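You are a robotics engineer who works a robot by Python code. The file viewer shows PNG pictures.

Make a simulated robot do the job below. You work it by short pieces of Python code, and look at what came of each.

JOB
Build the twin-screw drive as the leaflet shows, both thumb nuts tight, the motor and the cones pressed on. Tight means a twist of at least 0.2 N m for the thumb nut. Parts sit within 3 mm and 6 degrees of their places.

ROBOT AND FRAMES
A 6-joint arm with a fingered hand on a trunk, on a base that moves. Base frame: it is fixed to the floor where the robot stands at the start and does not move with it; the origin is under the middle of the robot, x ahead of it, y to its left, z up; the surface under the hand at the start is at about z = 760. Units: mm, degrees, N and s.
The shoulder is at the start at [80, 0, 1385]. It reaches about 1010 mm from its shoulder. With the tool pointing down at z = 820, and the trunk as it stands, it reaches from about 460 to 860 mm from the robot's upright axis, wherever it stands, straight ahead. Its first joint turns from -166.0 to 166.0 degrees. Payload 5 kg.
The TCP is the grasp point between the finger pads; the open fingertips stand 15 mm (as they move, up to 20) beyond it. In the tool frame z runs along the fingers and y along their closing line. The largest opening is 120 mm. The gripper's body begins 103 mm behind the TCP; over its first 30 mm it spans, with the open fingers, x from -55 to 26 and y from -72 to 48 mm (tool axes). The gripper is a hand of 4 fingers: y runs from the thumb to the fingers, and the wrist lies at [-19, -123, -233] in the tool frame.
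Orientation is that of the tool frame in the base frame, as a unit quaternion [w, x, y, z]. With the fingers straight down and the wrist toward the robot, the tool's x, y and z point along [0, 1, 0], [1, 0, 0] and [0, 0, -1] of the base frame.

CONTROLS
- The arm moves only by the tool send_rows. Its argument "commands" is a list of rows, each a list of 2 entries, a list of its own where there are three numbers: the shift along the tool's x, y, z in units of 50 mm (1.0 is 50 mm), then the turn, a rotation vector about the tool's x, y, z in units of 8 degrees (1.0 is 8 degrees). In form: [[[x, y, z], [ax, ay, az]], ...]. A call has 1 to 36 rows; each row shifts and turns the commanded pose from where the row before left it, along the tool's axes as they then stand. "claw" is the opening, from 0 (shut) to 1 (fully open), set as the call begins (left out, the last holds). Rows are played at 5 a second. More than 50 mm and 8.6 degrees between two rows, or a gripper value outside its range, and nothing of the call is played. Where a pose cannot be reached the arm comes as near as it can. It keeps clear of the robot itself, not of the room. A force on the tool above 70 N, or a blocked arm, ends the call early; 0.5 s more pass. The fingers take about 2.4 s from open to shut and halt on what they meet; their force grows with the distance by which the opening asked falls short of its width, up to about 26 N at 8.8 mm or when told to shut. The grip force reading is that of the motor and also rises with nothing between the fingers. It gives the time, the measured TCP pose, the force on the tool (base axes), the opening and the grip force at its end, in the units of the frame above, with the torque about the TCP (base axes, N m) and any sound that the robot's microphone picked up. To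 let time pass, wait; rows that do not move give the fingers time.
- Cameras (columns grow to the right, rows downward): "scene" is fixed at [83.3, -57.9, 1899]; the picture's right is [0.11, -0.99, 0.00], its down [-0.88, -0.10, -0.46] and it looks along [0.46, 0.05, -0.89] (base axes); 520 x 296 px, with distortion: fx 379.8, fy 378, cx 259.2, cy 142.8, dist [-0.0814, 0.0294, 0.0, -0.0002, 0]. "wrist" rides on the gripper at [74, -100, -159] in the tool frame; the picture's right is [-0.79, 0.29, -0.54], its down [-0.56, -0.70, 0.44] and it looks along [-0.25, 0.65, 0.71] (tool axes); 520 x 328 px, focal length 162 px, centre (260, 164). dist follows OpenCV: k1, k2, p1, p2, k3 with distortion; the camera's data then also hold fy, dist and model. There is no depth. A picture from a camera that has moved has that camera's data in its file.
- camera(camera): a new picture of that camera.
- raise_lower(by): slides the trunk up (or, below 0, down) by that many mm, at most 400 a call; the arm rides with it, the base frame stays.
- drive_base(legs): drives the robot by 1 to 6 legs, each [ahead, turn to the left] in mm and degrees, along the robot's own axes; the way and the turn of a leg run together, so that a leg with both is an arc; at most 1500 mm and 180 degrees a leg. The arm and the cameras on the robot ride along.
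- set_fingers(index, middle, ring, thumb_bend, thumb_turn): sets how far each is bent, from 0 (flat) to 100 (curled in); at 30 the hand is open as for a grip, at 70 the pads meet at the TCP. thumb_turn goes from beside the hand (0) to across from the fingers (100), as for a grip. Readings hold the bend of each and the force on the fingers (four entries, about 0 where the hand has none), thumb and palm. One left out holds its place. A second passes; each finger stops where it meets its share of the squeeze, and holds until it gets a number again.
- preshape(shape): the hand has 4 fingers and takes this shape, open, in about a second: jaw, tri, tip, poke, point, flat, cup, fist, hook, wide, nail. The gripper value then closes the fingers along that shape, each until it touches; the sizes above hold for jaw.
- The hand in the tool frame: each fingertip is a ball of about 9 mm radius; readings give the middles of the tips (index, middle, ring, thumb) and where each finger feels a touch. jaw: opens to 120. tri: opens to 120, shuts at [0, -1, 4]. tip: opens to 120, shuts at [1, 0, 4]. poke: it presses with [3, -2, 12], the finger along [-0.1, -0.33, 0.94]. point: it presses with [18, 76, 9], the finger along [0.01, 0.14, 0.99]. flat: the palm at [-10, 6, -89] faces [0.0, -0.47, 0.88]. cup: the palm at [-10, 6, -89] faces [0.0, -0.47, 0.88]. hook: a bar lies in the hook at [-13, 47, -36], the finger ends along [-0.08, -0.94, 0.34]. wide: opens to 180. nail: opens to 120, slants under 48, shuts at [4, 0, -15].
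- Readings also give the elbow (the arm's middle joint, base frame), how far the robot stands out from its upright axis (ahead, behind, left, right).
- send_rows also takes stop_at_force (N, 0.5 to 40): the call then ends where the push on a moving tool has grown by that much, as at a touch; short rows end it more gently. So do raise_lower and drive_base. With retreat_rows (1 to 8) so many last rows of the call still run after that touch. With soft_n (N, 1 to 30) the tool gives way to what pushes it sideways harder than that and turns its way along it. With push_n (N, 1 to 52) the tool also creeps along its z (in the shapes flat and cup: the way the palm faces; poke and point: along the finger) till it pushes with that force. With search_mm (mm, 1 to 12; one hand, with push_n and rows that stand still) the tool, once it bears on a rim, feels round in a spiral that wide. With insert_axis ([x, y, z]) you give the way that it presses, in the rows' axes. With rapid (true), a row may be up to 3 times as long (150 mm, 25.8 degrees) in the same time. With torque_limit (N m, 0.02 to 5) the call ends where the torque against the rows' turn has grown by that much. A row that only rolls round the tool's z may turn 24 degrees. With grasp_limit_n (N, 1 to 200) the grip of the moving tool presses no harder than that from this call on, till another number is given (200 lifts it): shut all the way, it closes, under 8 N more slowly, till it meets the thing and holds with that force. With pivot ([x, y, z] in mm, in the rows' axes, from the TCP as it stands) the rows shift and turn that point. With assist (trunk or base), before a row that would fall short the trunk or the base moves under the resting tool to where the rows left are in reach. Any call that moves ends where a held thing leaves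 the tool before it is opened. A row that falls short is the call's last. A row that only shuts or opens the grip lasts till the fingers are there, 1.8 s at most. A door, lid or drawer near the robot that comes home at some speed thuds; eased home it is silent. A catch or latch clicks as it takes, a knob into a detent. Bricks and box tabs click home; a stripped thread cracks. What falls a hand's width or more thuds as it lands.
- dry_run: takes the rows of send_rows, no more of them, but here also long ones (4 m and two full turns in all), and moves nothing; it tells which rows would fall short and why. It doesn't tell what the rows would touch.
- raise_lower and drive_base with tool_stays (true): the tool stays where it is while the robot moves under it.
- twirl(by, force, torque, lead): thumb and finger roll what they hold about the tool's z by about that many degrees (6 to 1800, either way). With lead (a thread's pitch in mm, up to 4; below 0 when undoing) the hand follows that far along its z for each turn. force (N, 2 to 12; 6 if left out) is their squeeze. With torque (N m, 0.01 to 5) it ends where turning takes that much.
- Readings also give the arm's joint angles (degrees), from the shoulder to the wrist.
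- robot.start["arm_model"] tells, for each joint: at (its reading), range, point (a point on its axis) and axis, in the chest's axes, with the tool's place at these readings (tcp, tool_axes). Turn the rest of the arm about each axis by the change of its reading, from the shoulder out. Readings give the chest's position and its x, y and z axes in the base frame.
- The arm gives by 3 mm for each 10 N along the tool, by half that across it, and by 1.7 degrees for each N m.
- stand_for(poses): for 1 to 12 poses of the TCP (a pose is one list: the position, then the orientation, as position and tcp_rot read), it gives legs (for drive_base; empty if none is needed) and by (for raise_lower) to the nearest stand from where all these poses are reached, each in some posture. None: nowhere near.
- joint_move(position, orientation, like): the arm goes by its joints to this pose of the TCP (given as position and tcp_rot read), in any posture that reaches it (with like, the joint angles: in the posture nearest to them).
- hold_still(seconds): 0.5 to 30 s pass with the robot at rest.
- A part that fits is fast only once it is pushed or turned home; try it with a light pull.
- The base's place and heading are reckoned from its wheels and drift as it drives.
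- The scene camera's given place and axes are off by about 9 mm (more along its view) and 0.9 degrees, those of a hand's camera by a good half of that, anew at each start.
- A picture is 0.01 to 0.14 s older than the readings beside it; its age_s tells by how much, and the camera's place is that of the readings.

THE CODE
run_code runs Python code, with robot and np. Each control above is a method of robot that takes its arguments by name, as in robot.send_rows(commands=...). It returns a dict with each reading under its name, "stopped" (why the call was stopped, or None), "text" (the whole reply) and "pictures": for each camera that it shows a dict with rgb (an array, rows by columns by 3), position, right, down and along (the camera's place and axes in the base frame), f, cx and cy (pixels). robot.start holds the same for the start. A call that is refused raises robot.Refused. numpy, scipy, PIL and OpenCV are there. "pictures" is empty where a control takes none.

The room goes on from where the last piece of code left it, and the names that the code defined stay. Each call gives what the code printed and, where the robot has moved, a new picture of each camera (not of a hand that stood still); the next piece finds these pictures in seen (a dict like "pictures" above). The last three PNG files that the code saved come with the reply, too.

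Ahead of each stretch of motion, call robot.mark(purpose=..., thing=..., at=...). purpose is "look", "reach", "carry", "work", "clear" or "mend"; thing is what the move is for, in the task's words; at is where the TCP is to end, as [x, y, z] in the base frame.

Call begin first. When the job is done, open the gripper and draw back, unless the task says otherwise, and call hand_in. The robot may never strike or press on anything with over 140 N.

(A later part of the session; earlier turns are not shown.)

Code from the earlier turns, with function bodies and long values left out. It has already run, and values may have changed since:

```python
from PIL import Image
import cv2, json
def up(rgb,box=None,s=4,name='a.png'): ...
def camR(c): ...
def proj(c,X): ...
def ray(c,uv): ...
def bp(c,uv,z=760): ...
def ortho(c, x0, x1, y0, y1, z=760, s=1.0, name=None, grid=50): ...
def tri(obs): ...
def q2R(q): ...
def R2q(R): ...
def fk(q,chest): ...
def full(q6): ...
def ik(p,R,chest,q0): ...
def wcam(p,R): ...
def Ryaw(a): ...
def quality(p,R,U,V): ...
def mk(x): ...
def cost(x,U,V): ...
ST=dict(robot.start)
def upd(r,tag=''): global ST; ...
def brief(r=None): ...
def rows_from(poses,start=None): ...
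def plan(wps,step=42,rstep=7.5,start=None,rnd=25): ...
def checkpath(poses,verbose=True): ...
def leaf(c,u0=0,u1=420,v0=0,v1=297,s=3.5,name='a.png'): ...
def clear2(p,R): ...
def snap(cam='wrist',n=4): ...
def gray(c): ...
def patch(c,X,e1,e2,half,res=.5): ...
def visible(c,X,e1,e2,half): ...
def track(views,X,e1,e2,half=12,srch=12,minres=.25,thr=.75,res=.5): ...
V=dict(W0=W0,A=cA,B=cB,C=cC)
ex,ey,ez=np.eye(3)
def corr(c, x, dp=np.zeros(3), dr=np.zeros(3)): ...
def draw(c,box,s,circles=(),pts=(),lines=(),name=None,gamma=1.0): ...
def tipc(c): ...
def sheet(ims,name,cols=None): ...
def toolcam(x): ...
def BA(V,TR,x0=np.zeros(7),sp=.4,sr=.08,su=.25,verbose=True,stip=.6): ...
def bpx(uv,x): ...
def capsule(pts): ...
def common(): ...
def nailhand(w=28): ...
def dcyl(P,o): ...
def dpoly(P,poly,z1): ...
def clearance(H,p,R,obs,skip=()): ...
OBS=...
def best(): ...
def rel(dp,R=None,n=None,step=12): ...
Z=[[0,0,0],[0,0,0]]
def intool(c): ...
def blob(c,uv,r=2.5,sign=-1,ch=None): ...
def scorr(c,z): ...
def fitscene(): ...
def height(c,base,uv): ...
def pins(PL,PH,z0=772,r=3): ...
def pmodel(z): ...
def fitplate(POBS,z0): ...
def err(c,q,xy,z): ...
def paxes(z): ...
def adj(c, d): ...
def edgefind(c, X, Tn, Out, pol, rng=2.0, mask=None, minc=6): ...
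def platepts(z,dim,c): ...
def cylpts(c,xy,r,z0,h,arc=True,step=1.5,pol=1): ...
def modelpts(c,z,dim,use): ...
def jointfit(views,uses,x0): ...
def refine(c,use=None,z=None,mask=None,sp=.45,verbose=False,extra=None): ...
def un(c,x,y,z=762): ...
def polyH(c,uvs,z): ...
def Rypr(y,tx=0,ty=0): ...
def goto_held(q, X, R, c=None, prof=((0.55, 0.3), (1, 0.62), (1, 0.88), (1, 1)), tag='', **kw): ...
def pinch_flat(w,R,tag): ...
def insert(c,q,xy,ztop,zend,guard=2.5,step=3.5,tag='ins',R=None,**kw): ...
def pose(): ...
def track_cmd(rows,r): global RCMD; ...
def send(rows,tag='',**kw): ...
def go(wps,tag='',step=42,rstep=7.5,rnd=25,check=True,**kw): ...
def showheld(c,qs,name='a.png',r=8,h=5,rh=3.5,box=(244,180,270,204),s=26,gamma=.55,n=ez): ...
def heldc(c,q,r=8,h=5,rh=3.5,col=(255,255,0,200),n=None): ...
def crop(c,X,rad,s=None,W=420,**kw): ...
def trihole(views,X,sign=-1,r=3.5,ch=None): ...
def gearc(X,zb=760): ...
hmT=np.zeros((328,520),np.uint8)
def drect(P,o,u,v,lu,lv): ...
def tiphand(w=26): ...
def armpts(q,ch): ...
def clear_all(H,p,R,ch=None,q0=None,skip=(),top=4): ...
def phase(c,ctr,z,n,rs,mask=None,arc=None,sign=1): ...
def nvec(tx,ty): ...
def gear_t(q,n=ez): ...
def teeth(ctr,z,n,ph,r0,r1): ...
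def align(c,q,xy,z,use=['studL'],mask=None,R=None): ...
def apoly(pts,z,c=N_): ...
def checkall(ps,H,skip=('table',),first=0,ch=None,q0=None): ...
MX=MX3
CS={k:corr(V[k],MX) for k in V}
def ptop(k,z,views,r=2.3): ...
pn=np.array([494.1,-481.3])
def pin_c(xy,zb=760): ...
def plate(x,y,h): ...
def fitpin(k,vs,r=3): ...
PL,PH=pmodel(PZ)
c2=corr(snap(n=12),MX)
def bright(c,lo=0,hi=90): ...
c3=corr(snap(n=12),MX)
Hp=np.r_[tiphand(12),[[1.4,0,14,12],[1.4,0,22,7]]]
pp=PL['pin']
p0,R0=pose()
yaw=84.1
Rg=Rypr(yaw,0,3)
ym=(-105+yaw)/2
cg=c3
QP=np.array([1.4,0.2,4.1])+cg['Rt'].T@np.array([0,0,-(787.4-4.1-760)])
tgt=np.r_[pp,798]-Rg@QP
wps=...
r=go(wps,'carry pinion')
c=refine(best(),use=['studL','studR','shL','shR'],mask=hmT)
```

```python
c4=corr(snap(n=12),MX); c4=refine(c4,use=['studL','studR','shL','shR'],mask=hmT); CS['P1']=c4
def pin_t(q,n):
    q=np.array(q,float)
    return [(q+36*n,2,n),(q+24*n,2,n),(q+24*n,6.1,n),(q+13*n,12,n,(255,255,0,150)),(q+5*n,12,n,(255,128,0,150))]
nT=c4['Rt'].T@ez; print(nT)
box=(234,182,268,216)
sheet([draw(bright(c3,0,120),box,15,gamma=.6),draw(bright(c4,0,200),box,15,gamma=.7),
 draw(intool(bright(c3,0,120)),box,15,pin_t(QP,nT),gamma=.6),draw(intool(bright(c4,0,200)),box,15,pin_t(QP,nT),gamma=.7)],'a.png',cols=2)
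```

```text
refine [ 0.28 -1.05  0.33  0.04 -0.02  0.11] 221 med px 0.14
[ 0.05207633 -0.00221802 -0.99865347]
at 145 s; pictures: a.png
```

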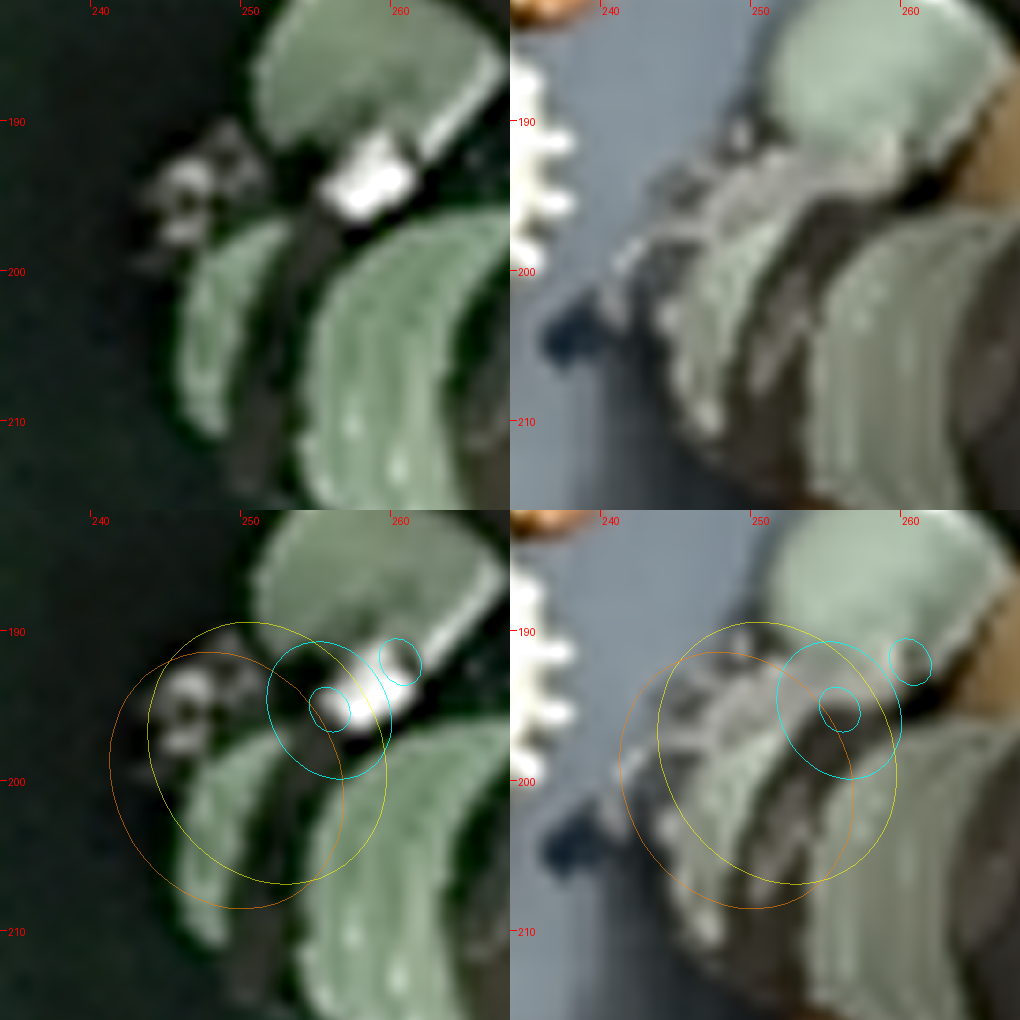

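```python
def gear_outline(ctr,n,ph,rr,rt,e1,e2,wt=.16,wr=.28):
    P=[]
    for k in range(n):
        a=np.radians(ph)+k*2*np.pi/n; s=2*np.pi/n
        for rad,da in ((rr,-wr),(rt,-wt),(rt,wt),(rr,wr)):
            P.append(ctr+rad*(np.cos(a+da*s)*e1+np.sin(a+da*s)*e2))
    return np.array(P+P[:1])
e1=cg['Rt'].T@[1,0,0]; e2=cg['Rt'].T@[0,1,0]
def pin_lines(q,n,ph=8.):
    q=np.array(q,float); a=e1-n*(e1@n); a/=np.linalg.norm(a); b=np.cross(n,a)
    return [gear_outline(q+13*n,10,ph,7.6,12,a,b)]
ct=intool(c4)
for X in ([0,0,15],[1,0,15],[0,1,15],[0,0,16]): print(X,proj(ct,np.array(X,float)).round(2))
box=(237,185,265,209)
q2=c2['Rt'].T@(np.r_[pn,760]-c2['tcp']); print(q2)
sheet([draw(intool(bright(c2,0,50)),box,18,pin_t(q2,nT)[:1],lines=pin_lines(q2,nT),gamma=.7),draw(intool(bright(c3,0,70)),box,18,pin_t(QP,nT)[:1],lines=pin_lines(QP,nT),gamma=.7),
 draw(intool(bright(c4,20,160)),box,18,gamma=1),draw(intool(bright(c4,20,160)),box,18,pin_t(QP,nT)[:1],lines=pin_lines(QP,nT),gamma=1)],'a.png',cols=2)
```

```text
[0, 0, 15] [252.33 198.48]
[1, 0, 15] [251.73 198.11]
[0, 1, 15] [252.56 197.85]
[0, 0, 16] [251.95 198.7 ]
[-0.21900764 -0.35662161 25.55305274]
at 145 s; pictures: a.png
```

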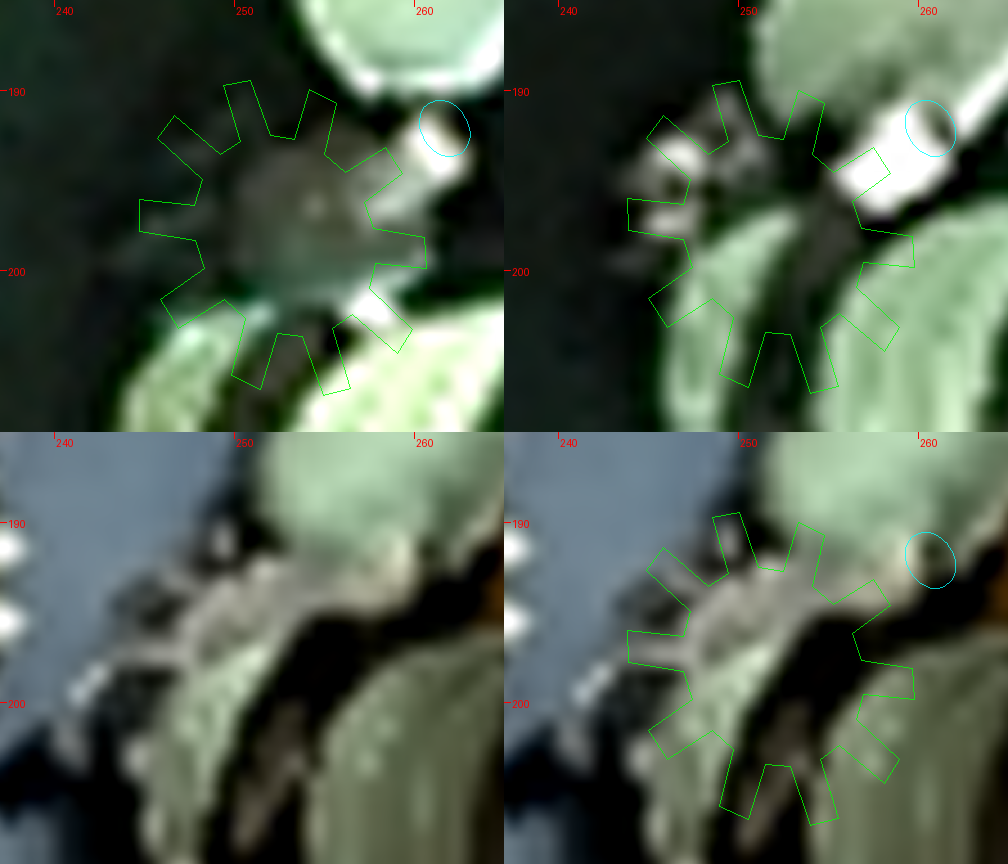

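```python
QP=np.array([.35,-.1,27.5])
print(phase(c4,PL['idL'],788,14,[13.5,14.3,15],arc=(0,170)),phase(c4,PL['idR'],788,14,[13.5,14.3,15],arc=(200,170)))
ex,ey=np.array([1.,0,0]),np.array([0,1.,0])
yaw_now=np.degrees(np.arctan2(c4['Rt'][1,1],c4['Rt'][0,1])); yaw_g=np.degrees(np.arctan2(cg['Rt'][1,1],cg['Rt'][0,1])); print(yaw_now,yaw_g,(8+yaw_now-yaw_g)%36)
L=[gear_outline(np.r_[PL['idL'],788],14,4.4,11.6,16,ex,ey)]
c=align(c4,QP,pp,789.3,use=['studL','studR','shL','shR'],mask=hmT); CS['P2']=c
b=c['tcp']+c['Rt']@QP
draw(c,(210,165,280,225),14,circles=pins(PL,PH),lines=L+[gear_outline(b+[0,0,13],10,(8+yaw_now-yaw_g),7.6,12,ex,ey)],gamma=.8,name='a.png')
```

```text
(3.1, 29.3) (5.6, 29.4)
83.92582932558692 -104.91824621583531 16.844075541422228
t 146.2 p [531.7 342.6 816.2] ypr [83.6  0.   2.9] F [-0.8, 0.5, 0.6] M [0.02, 0.01, -0.02] w 9.9 gf 10.0 stop None
refine [ 0.76 -0.37  0.33  0.06 -0.03  0.1 ] 210 med px 0.17
left [1.1  0.05 0.15] [[1.5, 5.5, 4.1], None, None, [0.7, -5.7, 2.8]]
at 146 s; pictures: scene, wrist, a.png
```

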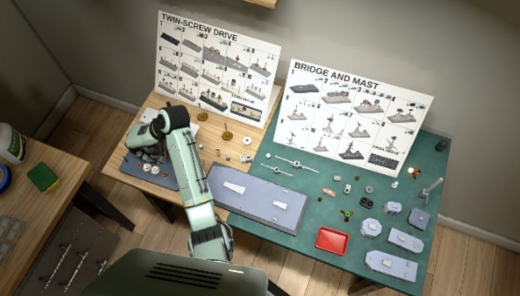

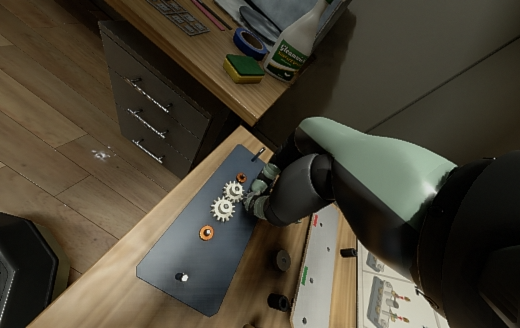

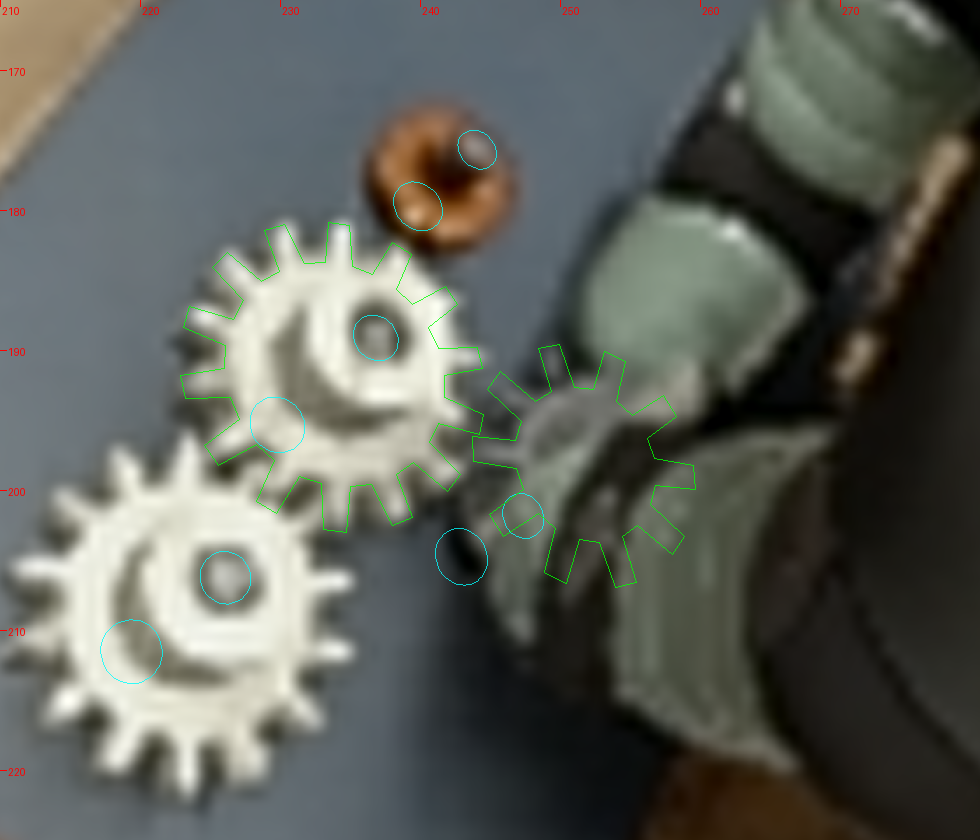

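```python
r=insert(c,QP,pp-[.2,0],786.5,774.6,guard=3.5,step=3,tag='ins pinion')
c=refine(best(),use=['studL','studR','shL','shR'],mask=hmT); CS['P3']=c
b=c['tcp']+c['Rt']@QP; print(b,pp)
draw(c,(215,160,285,220),14,circles=pins(PL,PH),lines=[gear_outline(b+[0,0,13],10,(8+yaw_now-yaw_g),7.6,12,ex,ey)],gamma=.7,name='a.png')
```

```text
offset [ 0.9   0.05 -2.65]
t 148.0 p [532.6 342.2 801.7] ypr [83.6 -0.1  2.9] F [0.0, 1.0, 0.0] M [0.01, 0.0, -0.02] w 10.1 gf 10.0 stop None
[[1.6, 7.4, 4.8], None, None, [1.5, -5.4, 2.9]] [9.5, 0.0, 0.0, 0.0, 8.7, 0.1]
refine [ 0.08 -1.07  0.66  0.04 -0.01  0.08] 208 med px 0.17
[531.60905725 341.47416365 774.92019152] [532.55499112 341.95920436]
at 148 s; pictures: scene, wrist, a.png
```

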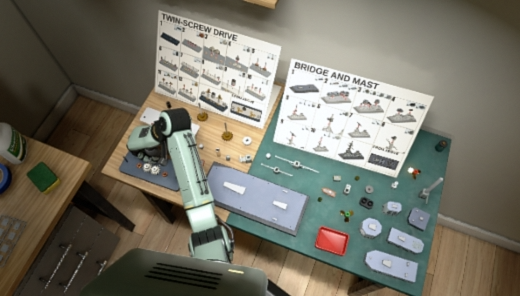

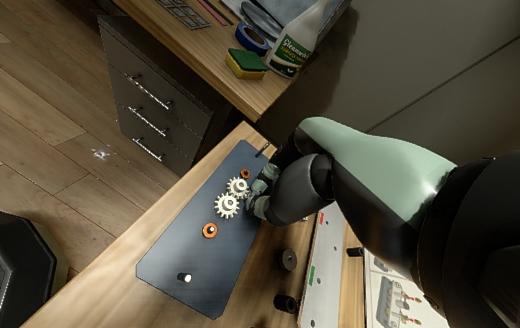

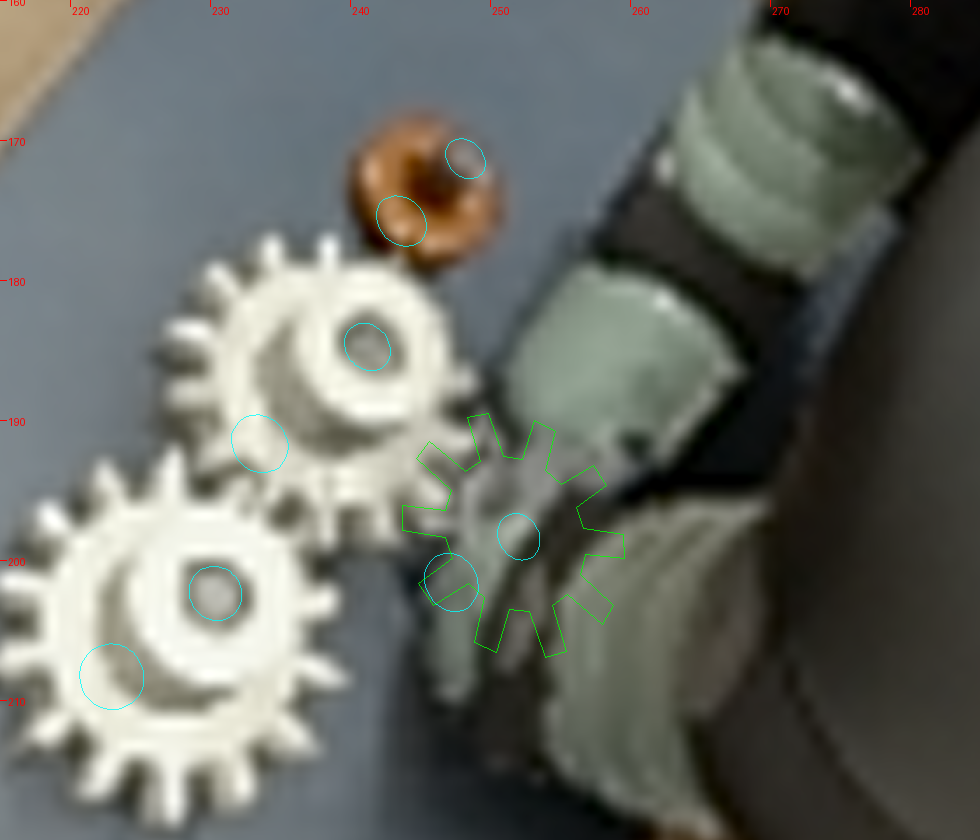

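```python
print(OBS['sh1'],OBS['g1'],OBS['sh2'],OBS['g2'],OBS['gearL'],OBS['teethL'],OBS['pin'],OBS['top'],OBS['pinion'],OBS['pinions'])
sh1=np.array([726,210.8]); sh2=np.array([662.2,113.2])
q0=ST['joint angles']
for nm,xy,z in (('sh1',sh1,835),('sh2',sh2,835),('shL',PL['shL'],855),('shR',PL['shR'],855)):
    for yaw in (0,30,50,70,85):
        cl,q,e=clear_all(tiphand(26),np.r_[xy,z],Rypr(yaw,0,0),skip=('table',nm),q0=[-30,20,0,90,10,-80,-15])
        print(nm,yaw,cl[:3],q.round(0),round(e,1))
```

```text
(726, 210.8, 3, 851) (726, 210.8, 19.5, 766) (662.2, 112.6, 3, 851) (662.2, 112.6, 19.5, 766) (np.float64(509.4978772336092), np.float64(347.10523329875036), 8, 798) (np.float64(509.4978772336092), np.float64(347.10523329875036), 16, 787) (np.float64(532.2189779872789), np.float64(341.9436850289392), 3, np.float64(785.0561569374062)) ([array([630.16170822, 228.09909486]), array([636.232566  , 221.49137773]), array([680.87912528, 209.40846402]), array([687.81419025, 214.67906349]), array([736.13737983, 408.31591572]), array([733.80496177, 410.44638533]), array([686.49746963, 418.6760153 ]), array([681.75959462, 415.80115636])], 776) (493.5, -481, 11, 770) (493.5, -481, 3, 792)
sh1 0 [(39.6, 'leaf1'), (48.9, 'top'), (55.5, 'g1')] [-20.  29.   0.  84. -12. -78.  19.] 0.0
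sh1 30 [(38.3, 'leaf1'), (51.8, 'top'), (55.5, 'g1')] [-14.  30.   0.  82.  10. -77. -16.] 0.0
sh1 50 [(39.0, 'leaf1'), (55.3, 'top'), (55.5, 'g1')] [-10.  34.   0.  76.  23. -80. -38.] 0.0
sh1 70 [(44.4, 'leaf1'), (55.5, 'g1'), (57.4, 'top')] [ -8.  40.   0.  65.  32. -86. -59.] 0.0
sh1 85 [(50.1, 'leaf1'), (54.7, 'top'), (55.5, 'g1')] [ -8.  46.   0.  53.  36. -90. -75.] 0.0
sh2 0 [(45.8, 'sl2'), (55.5, 'g2'), (71.1, 'leaf1')] [-11.  17.   0. 103.  -7. -84.  10.] 0.0
sh2 30 [(52.2, 'sl2'), (55.5, 'g2'), (67.8, 'sh1')] [ -4.  19.   0. 100.  15. -85. -23.] 0.0
sh2 50 [(55.5, 'g2'), (58.7, 'sl2'), (64.1, 'sh1')] [ -1.  23.   0.  93.  27. -90. -43.] 0.0
sh2 70 [(55.5, 'g2'), (65.9, 'sl2'), (67.8, 'sh1')] [  1.  29.   0.  84.  35. -97. -61.] 0.0
sh2 85 [(55.5, 'g2'), (62.5, 'sl2'), (68.1, 'sh1')] [   1.   34.    0.   76.   38. -103.  -75.] 0.0
shL 0 [(45.8, 'studL'), (51.1, 'gearL'), (58.4, 'teethL')] [-49.  19.   0. 104. -27. -96.  40.] 0.0
shL 30 [(39.1, 'studL'), (46.9, 'gearL'), (56.1, 'teethL')] [-41.  16.   0. 108.  -7. -88.   9.] 0.0
shL 50 [(36.1, 'studL'), (45.2, 'gearL'), (53.9, 'gearR')] [-36.  17.   0. 107.   8. -88. -12.] 0.0
shL 70 [(35.0, 'studL'), (44.7, 'gearL'), (52.2, 'gearR')] [-32.  20.   0. 102.  22. -91. -32.] 0.0
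shL 85 [(35.5, 'studL'), (44.7, 'gearL'), (52.3, 'gearR')] [-30.  24.   0.  96.  30. -96. -46.] 0.0
shR 0 [(48.4, 'gearR'), (48.9, 'studR'), (56.3, 'teethR')] [-43.   9.   0. 118. -24. -97.  33.] 0.0
shR 30 [(40.5, 'studR'), (45.2, 'gearR'), (54.7, 'teethR')] [-33.   7.   0. 120.  -2. -91.   3.] 0.0
shR 50 [(36.4, 'studR'), (44.0, 'gearR'), (53.9, 'gearL')] [-27.   9.   0. 118.  13. -92. -18.] 0.0
shR 70 [(34.3, 'studR'), (43.7, 'gearR'), (52.9, 'gearL')] [-23.  13.   0. 113.  26. -98. -37.] 0.0
shR 85 [(34.3, 'studR'), (43.9, 'gearR'), (53.4, 'gearL')] [ -21.   16.    0.  108.   34. -103.  -50.] 0.0
at 148 s; pictures: none, as the robot has not moved
```

```python
robot.mark(purpose='clear',thing='pinion',at=[545,335,850])
r=send([Z],'open',claw=24/120)
p0,R0=pose()
r=go([(p0+[0,0,36],R0),(p0+[16,-8,52],Rypr(80,0,2))],'rise',rnd=10)
c=refine(corr(snap(n=8),MX),use=['studL','studR','shL','shR'],mask=hmT); CS['P4']=c
draw(c,(195,170,275,240),12,circles=pin_c(pp,775.2)+[(np.r_[PL[k],797.5],7.8) for k in('idL','idR')]+[(np.r_[PL[k],788],16) for k in('idL','idR')],gamma=.7,name='a.png')
draw(c,(195,170,275,240),12,gamma=.7,name='b.png')
```

```text
t 149.5 p [532.6 341.8 802.5] ypr [83.6  0.   2.9] F [-0.2, 0.5, 0.2] M [-0.06, -0.01, 0.0] w 27.1 gf 0.0 stop None
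t 150.5 p [548.6 333.  853. ] ypr [79.9  0.1  2. ] F [0.2, 0.5, 0.3] M [0.03, 0.02, 0.0] w 27.1 gf 0.1 stop None
refine [-0.09 -0.11 -0.05  0.05 -0.01  0.12] 223 med px 0.13
at 151 s; pictures: scene, wrist, a.png, b.png
```

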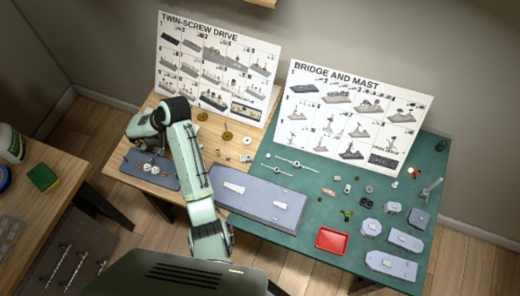

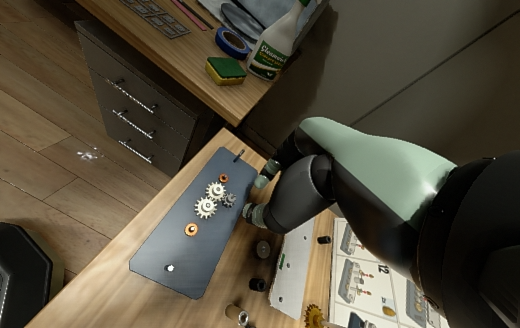

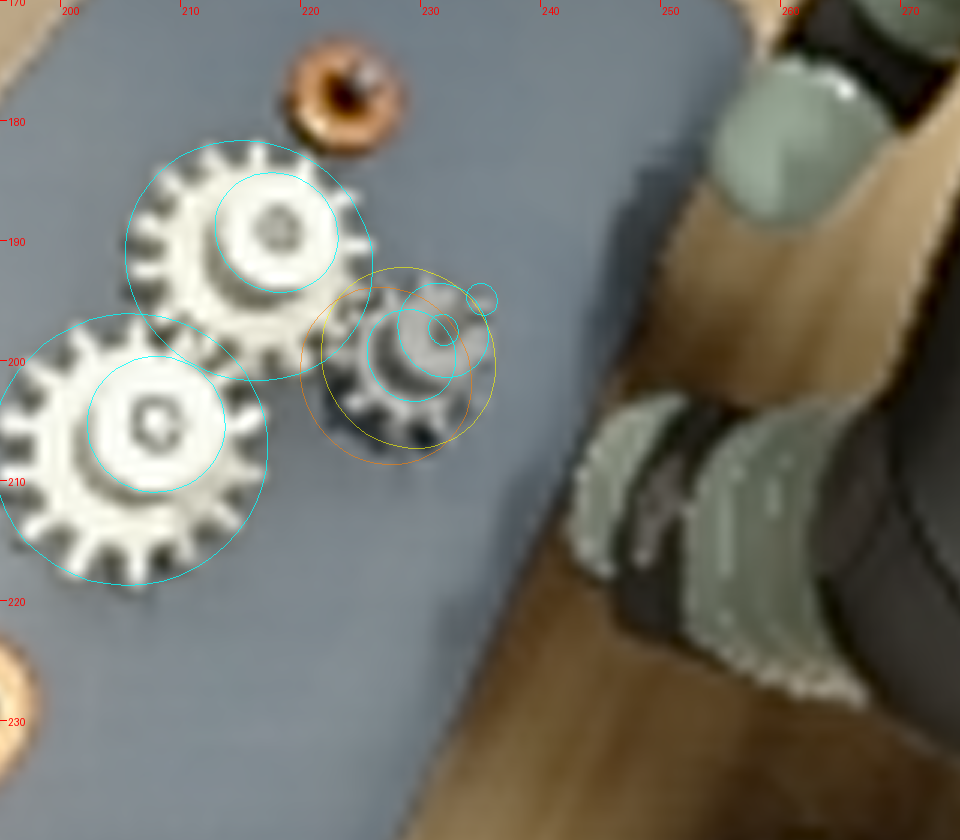

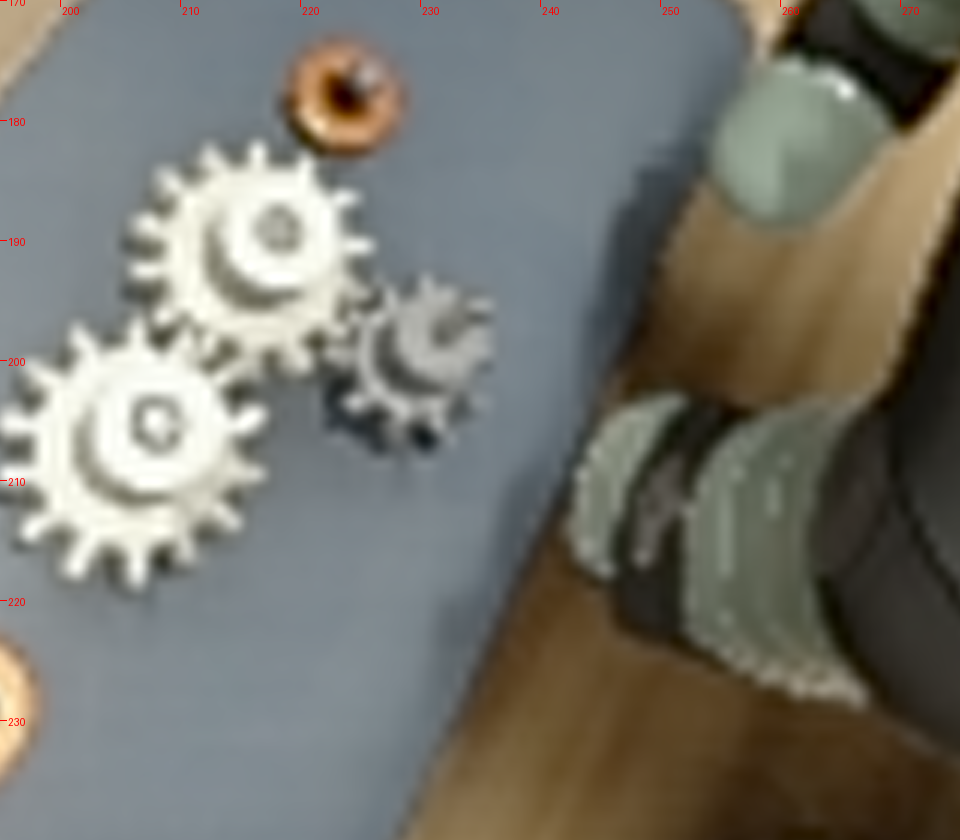

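```python
OBS['pinion']=(pp[0],pp[1],6.2,800); OBS['pinions']=(pp[0],pp[1],2,812); OBS['pin']=(pp[0],pp[1],12,788.5)
R=Rypr(65,0,0); p0,R0=pose()
wps=[([640,272,882],Rypr(72,0,1)),([*(sh1-R[:2,:2]@[1,-.5]),880],R),([*(sh1-R[:2,:2]@[1,-.5]),872],R)]
checkall(plan(wps),tiphand(27))
robot.mark(purpose='reach',thing='shaft gear',at=[726,211,835])
r=go(wps,'to sh1')
c=corr(snap(n=8),MX); CS['G1']=c; print(c['tcp'])
def sg_c(xy,zb=760): return [(np.r_[xy,zb+90],3),(np.r_[xy,zb+8],20,None,(255,255,0,150)),(np.r_[xy,zb],20,None,(255,128,0,150)),(np.r_[xy,zb+8],3)]
sheet([crop(c,[*sh1,790],45,W=520,gamma=.7),crop(c,[*sh1,790],45,W=520,circles=sg_c(sh1)+tipc(c),gamma=.7)],'a.png')
```

```text
ik 0.0 j6 97 n 7 pinions:43 pinions:77 sp2:83 sh1:67 sh1:35 sh1:22 sh1:14
t 152.4 p [725.9 208.8 873.3] ypr [64.8 -0.1 -0.1] F [0.8, 0.1, -0.2] M [0.0, -0.01, 0.02] w 27.1 gf 0.0 stop None
[726.40099982 209.48439531 872.90643635]
at 152 s; pictures: scene, wrist, a.png
```

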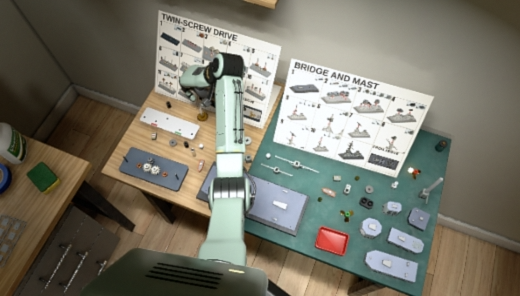

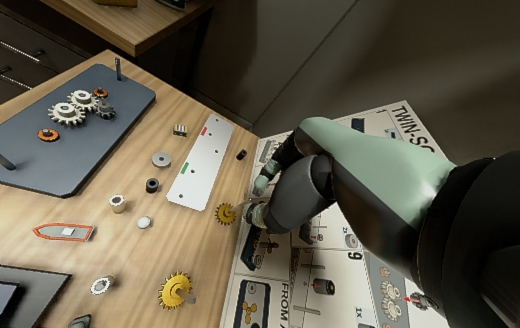

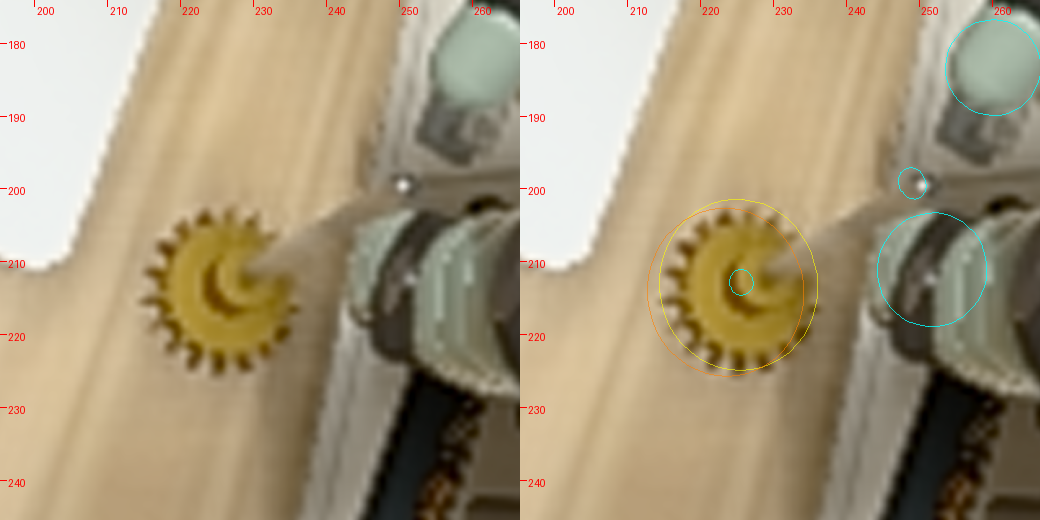

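```python
sheet([crop(c,[*sh1,772],22,W=520,gamma=.8),crop(c,[*sh2,775],24,W=520,gamma=.8)],'a.png')
for k,v in list(V.items())+list(CS.items()):
    try:
        vv=v if 'tcp' in v else corr(v,MX)
        u=proj(vv,np.r_[sh2,766.]); d=np.linalg.norm(np.r_[sh2,766.]-vv['position']); u1=proj(vv,np.r_[sh1,766.]); d1=np.linalg.norm(np.r_[sh1,766.]-vv['position'])
        if vv['rgb'].shape[0]==328 and ((0<u[0]<520 and 0<u[1]<328 and d<330) or (0<u1[0]<520 and 0<u1[1]<328 and d1<330)): print(k,vv['position'].round(0),u.round(0),round(d),u1.round(0),round(d1))
    except Exception as e: pass
```

```text
C [ 610.  306. 1029.] [264. 212.] 330 [215. 178.] 303
D [534. 214. 950.] [285. 238.] 246 [264. 162.] 266
E [537. 211. 927.] [295. 233.] 227 [271. 153.] 249
G1 [537. 212. 922.] [299. 233.] 223 [273. 151.] 245
L1 [537. 211. 951.] [283. 236.] 244 [262. 160.] 265
C [ 610.  306. 1030.] [264. 212.] 331 [215. 178.] 304
D [533. 215. 950.] [286. 237.] 247 [265. 162.] 267
E [536. 212. 927.] [296. 233.] 228 [271. 153.] 250
G1 [ 615.  145. 1038.] [176. 290.] 278 [225. 213.] 302
L1 [536. 212. 951.] [283. 236.] 245 [263. 160.] 265
at 152 s; pictures: a.png
```

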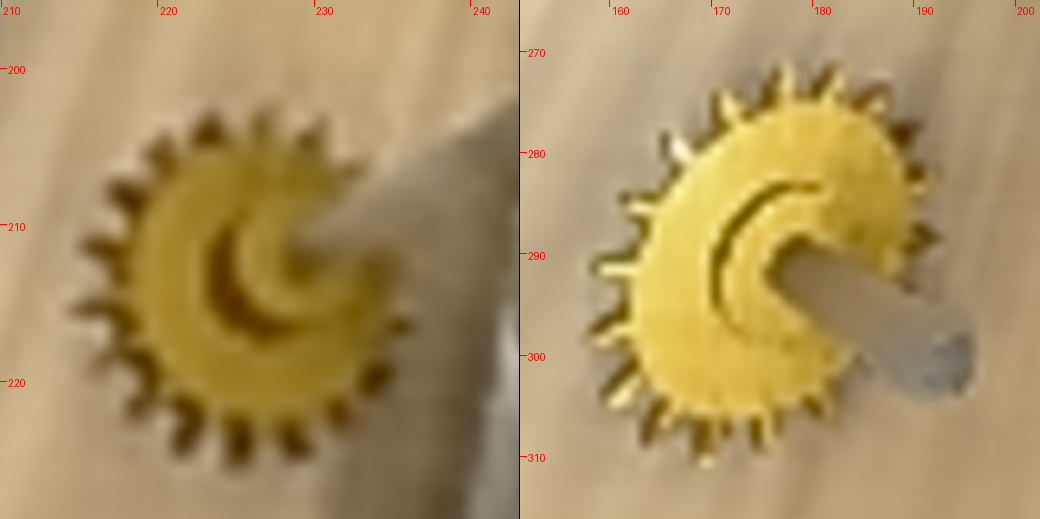

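```python
from scipy.optimize import least_squares
from scipy.ndimage import gaussian_filter
def circ(ctr,r,a,b,n=40):
    t=np.arange(n)*2*np.pi/n; return ctr+r*(np.cos(t)[:,None]*a+np.sin(t)[:,None]*b)
def render(c,prisms,box,K,ss=8,blur=.55):
    # prisms: (bottom polygon Nx3, height vector, side label, top label), drawn in order
    W,H=(box[2]-box[0])*ss,(box[3]-box[1])*ss; L=np.zeros((H,W),np.uint8)
    T=lambda P:np.round(((proj(c,P)-box[:2])*ss-.5)*16).astype(np.int32)
    for P,h,ls,lt in prisms:
        B,U=T(P),T(P+h)
        if ls:
            for i in range(len(P)):
                j=(i+1)%len(P); cv2.fillConvexPoly(L,np.array([B[i],B[j],U[j],U[i]]),int(ls),cv2.LINE_8,4)
        cv2.fillPoly(L,[U],int(lt),cv2.LINE_8,4)
    out=[]
    for k in range(K):
        m=cv2.GaussianBlur((L==k).astype(np.float32),(0,0),blur*ss)
        out.append(cv2.resize(m,(W//ss,H//ss),interpolation=cv2.INTER_AREA))
    return np.stack(out,-1)
def shade(c,cov,box,w,grad=(0,1,2)):
    I=np.asarray(c['rgb'],float)[box[1]:box[3],box[0]:box[2]]
    H,W=I.shape[:2]; v,u=np.mgrid[:H,:W]; u=u/W-.5; v=v/H-.5
    A=[cov[...,k] for k in range(cov.shape[-1])]
    for k in grad: A+=[cov[...,k]*u,cov[...,k]*v]
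    A=np.stack(A,-1).reshape(H*W,-1); Y=I.reshape(-1,3)@np.array([[.3,.59,.11],[-.085,-.165,.25],[.25,-.21,-.04]]).T
    ww=w.reshape(-1,1); co=np.linalg.solve((A*ww).T@(A*ww)+1e-3*np.eye(A.shape[1]),(A*ww).T@(Y*ww))
    return ((A@co-Y)*ww).ravel(),(A@co)[:,0].reshape(H,W),Y[:,0].reshape(H,W)
SG=dict(rt=20,rr=15.7,t=6.,rh=8,hh=12.,wt=.12,wr=.24,rs=3)
def sg_prisms(b,ph,g,a=ex,bb=ey):
    n=np.cross(a,bb); b=np.array(b,float)
    return [(gear_outline(b,18,ph,g['rr'],g['rt'],a,bb,g['wt'],g['wr'])[:-1],n*g['t'],1,2),(circ(b+n*g['t'],g['rh'],a,bb),n*(g['hh']-g['t']),3,4),(circ(b+n*g['hh'],g['rs'],a,bb,16),n*(90-g['hh']),5,5)]
def roi(c,X,rad,extra=None):
    P=np.r_[circ(np.array(X,float),rad,ex,ey),circ(np.array(X,float)+[0,0,6],rad,ex,ey)]; u=proj(c,P)
    box=np.r_[np.floor(u.min(0))-1,np.ceil(u.max(0))+1].astype(int)
    w=np.zeros((box[3]-box[1],box[2]-box[0]),np.uint8); cv2.fillConvexPoly(w,cv2.convexHull(np.round(u-box[:2]-.5).astype(np.int32)),1)
    w=w.astype(float)
    if extra is not None: w=w*(~extra[box[1]:box[3],box[0]:box[2]].astype(bool))
    return box,w
def fitgear(c,b0,g=SG,mask=None,ph0=None,free=(),show=None):
    box,w=roi(c,b0,23,mask); b0=np.array(b0,float)
    def G(x):
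        gg=dict(g); gg.update({k:g[k]+x[3+i]*(.05 if k in('wt','wr') else 1) for i,k in enumerate(free)}); return gg
    def f(x,full=False):
        o=shade(c,render(c,sg_prisms(b0+[x[0],x[1],0],x[2]*3,G(x)),box,6),box,w); return o if full else o[0]
    x=np.zeros(3+len(free))
    if ph0 is None: x[2]=min(np.arange(0,20,2.5)/3,key=lambda p:(f(np.r_[0,0,p,x[3:]])**2).sum())
    else: x[2]=ph0/3
    def jac(x,h=.15): return np.stack([(f(x+h*e)-f(x-h*e))/(2*h) for e in np.eye(len(x))],1)
    s=least_squares(f,x,jac,loss='soft_l1',f_scale=12,max_nfev=25); x=s.x
    _,M,Y=f(x,True)
    if show is not None: show.append(Image.fromarray(np.clip(cv2.resize(np.c_[Y,M*w],None,fx=8,fy=8,interpolation=cv2.INTER_CUBIC),0,255).astype(np.uint8)).convert('RGB'))
    return b0+[x[0],x[1],0],(x[2]*3)%20,G(x),np.sqrt((s.fun**2).sum()/w.sum())
sh=[]
fr=('rt','rr','t','rh','hh')
for nm,vv,xy in (('G1 sh1',CS['G1'],sh1+[1.5,-1]),('G1 sh2',CS['G1'],sh2),('E sh2',CS['E'],sh2),('E sh1',CS['E'],sh1),('D sh2',CS['D'],sh2)):
    b,ph,g,e=fitgear(vv,[*xy,760],free=fr,show=sh); print(nm,b.round(2),round(ph,1),{k:round(g[k],2) for k in fr},round(e,1))
sheet([s.resize((520,int(520*s.height/s.width))) for s in sh],'a.png',cols=2)
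```

```text
G1 sh1 [729.43 210.48 760.  ] 8.3 {'rt': np.float64(19.21), 'rr': np.float64(15.7), 't': np.float64(5.83), 'rh': np.float64(8.42), 'hh': np.float64(6.45)} 14.2
G1 sh2 [663.47 112.61 760.  ] 16.0 {'rt': np.float64(18.98), 'rr': np.float64(15.83), 't': np.float64(5.52), 'rh': np.float64(9.06), 'hh': np.float64(14.25)} 19.2
E sh2 [656.19 121.62 760.  ] 16.6 {'rt': np.float64(21.0), 'rr': np.float64(15.38), 't': np.float64(12.45), 'rh': np.float64(10.12), 'hh': np.float64(27.64)} 17.6
E sh1 [727.99 210.48 760.  ] 7.5 {'rt': np.float64(20.11), 'rr': np.float64(15.88), 't': np.float64(6.4), 'rh': np.float64(7.97), 'hh': np.float64(5.94)} 16.8
D sh2 [665.71 119.28 760.  ] 9.7 {'rt': np.float64(22.59), 'rr': np.float64(21.59), 't': np.float64(14.38), 'rh': np.float64(-2.47), 'hh': np.float64(8.9)} 16.6
at 152 s; pictures: a.png
```

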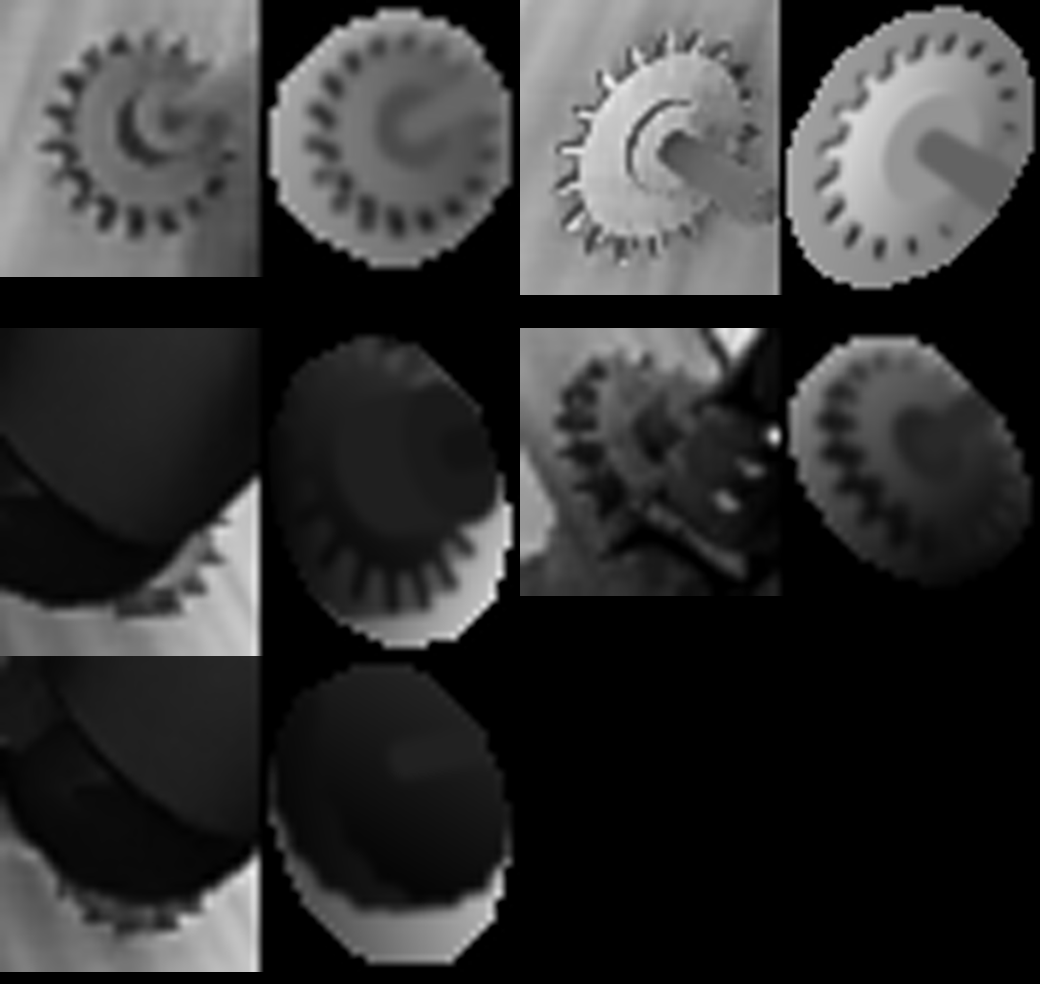

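```python
def render(c,prisms,box,K,ss=8,blur=.35):
    W,H=(box[2]-box[0])*ss,(box[3]-box[1])*ss; L=np.zeros((H,W),np.uint8)
    T=lambda P:np.round(((proj(c,P)-box[:2])*ss-.5)*16).astype(np.int32)
    for P,h,ls,lt in prisms:
        B,U=T(P),T(P+h)
        if ls:
            for i in range(len(P)):
                j=(i+1)%len(P); cv2.fillConvexPoly(L,np.array([B[i],B[j],U[j],U[i]]),int(ls),cv2.LINE_8,4)
        cv2.fillPoly(L,[U],int(lt),cv2.LINE_8,4)
    return np.stack([cv2.resize(cv2.GaussianBlur((L==k).astype(np.float32),(0,0),blur*ss),(W//ss,H//ss),interpolation=cv2.INTER_AREA) for k in range(K)],-1)
SG=dict(rt=19.8,rr=15.7,t=6.,rh=8,hh=14.,wt=.09,wr=.22,rs=3)
sh=[]; fr=('rt','rr','t','rh','hh','wt','wr')
for nm,vv,xy,p0_ in (('G1 sh1',CS['G1'],[728.6,210.5],8),('G1 sh2',CS['G1'],[663,112.8],16)):
    b,ph,g,e=fitgear(vv,[*xy,760],g=SG,free=fr,show=sh,ph0=p0_); print(nm,b.round(2),round(ph,1),{k:round(float(g[k]),2) for k in fr},round(e,1))
    sh.append(crop(vv,b+[0,0,10],24,W=520,lines=[gear_outline(b+[0,0,g['t']],18,ph,g['rr'],g['rt'],ex,ey,g['wt'],g['wr'])],circles=[(b+[0,0,g['hh']],g['rh']),(b+[0,0,g['hh']],3),(b+[0,0,90],3)]))
sheet([s.resize((520,int(520*s.height/s.width))) for s in sh],'a.png',cols=2)
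print(bp(c,[250.5,199.5],850),bp(c,[192.8,301],850))
crop(c,[728,210.5,845],14,W=600,circles=[([728.6,210.5,850],3),([728.6,210.5,830],3)],name='b.png')
```

```text
G1 sh1 [729.02 210.33 760.  ] 8.3 {'rt': 19.43, 'rr': 15.52, 't': 6.19, 'rh': 6.71, 'hh': 13.32, 'wt': 0.04, 'wr': 0.17} 11.8
G1 sh2 [663.25 112.8  760.  ] 15.9 {'rt': 19.22, 'rr': 15.76, 't': 5.85, 'rh': 8.8, 'hh': 14.78, 'wt': 0.06, 'wr': 0.18} 18.1
[728.24142011 210.60708862 850.        ] [662.99003248 112.57325163 850.        ]
at 152 s; pictures: a.png, b.png
```

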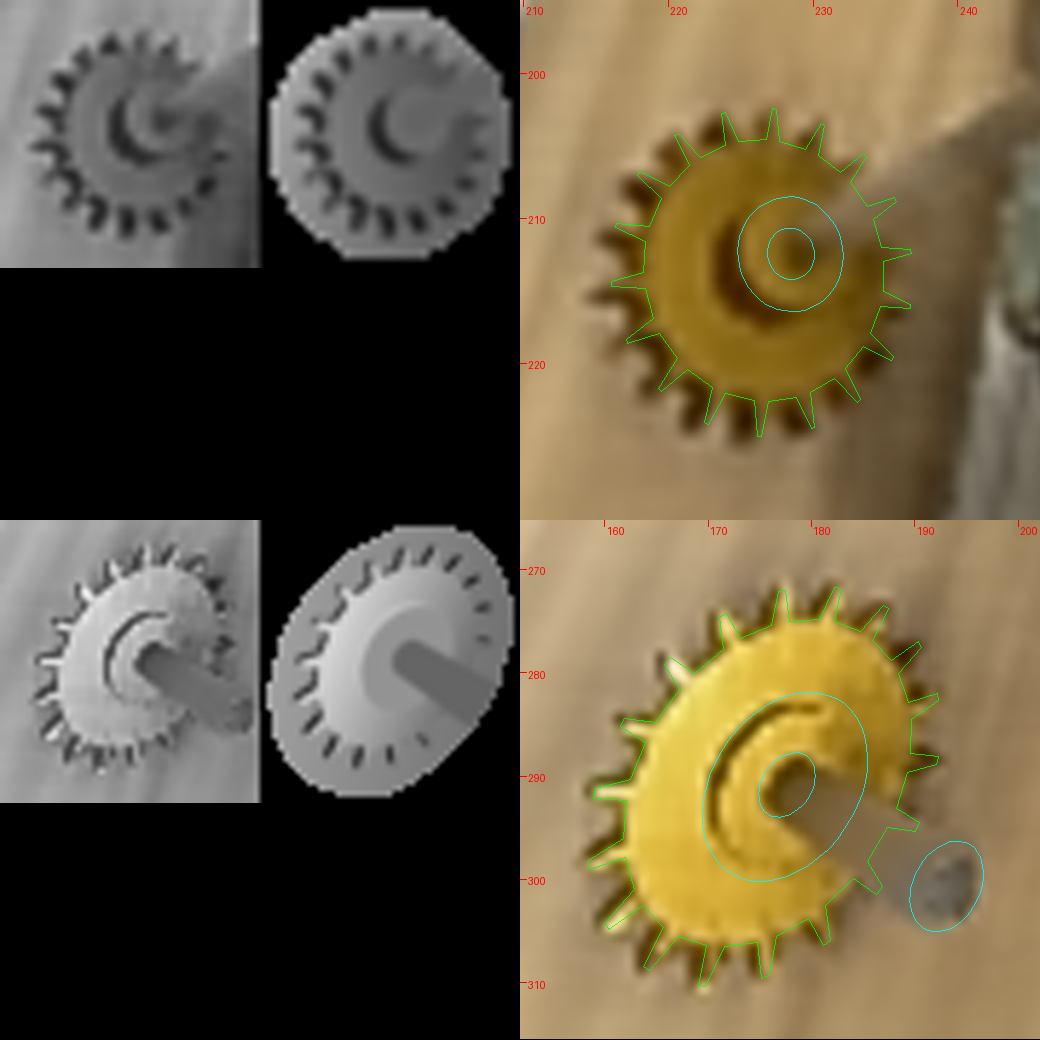

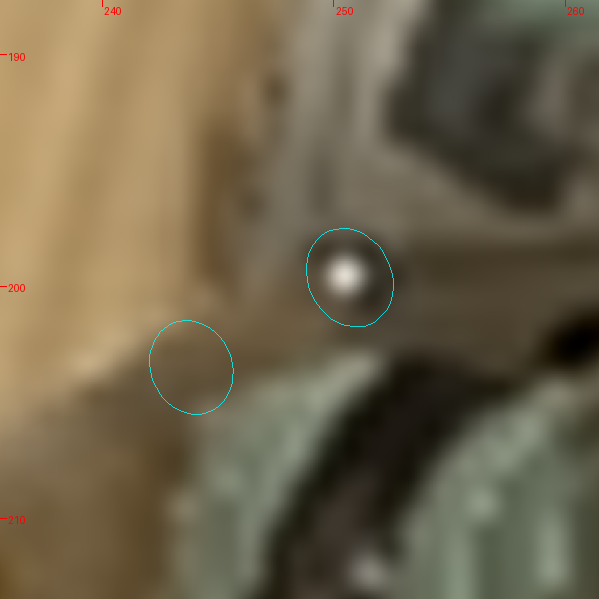

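```python
SG=dict(rt=19.5,rr=15.65,t=6.,rh=7,hh=13.6,wt=.05,wr=.18,rs=3)
sh1=np.array([728.8,210.4]); sh2=np.array([663.2,112.8]); phs1=8.3; phs2=16.
PT3=np.array([1.2,-.4,3.8])
R=Rypr(65,0,0)
r=goto_held(PT3,[*(sh1-[.5,0]),830],R,c,stop_at_force=4)
c=corr(snap(n=8),MX); CS['G2']=c; print(c['tcp']+c['Rt']@PT3)
sh=[]
b,ph,g,e=fitgear(c,[*sh1,760],g=SG,show=sh,ph0=8.3,mask=hmT); print(b,ph,e)
print('shaft in tool',c['Rt'].T@(b+[0,0,70]-c['tcp']))
sheet([crop(c,[*sh1,800],42,W=520,gamma=.7),crop(c,[*sh1,800],42,W=520,circles=[(b+[0,0,90],3),(b+[0,0,70],3)]+tipc(c),lines=[gear_outline(b+[0,0,6],18,ph,15.65,19.5,ex,ey,.05,.18)],gamma=.7)],'a.png')
```

```text
t 154.3 p [731.2 212.  833.9] ypr [64.8  0.   0. ] F [1.0, 0.4, 0.0] M [-0.06, -0.03, 0.01] w 27.1 gf 0.0 stop None
[730.3650291  212.93826843 830.54226359]
[730.00625367 211.90934442 760.        ] 7.739460812933248 10.63475899950728
shaft in tool [ 1.09003181 -1.48509351  4.33930499]
at 154 s; pictures: scene, wrist, a.png
```

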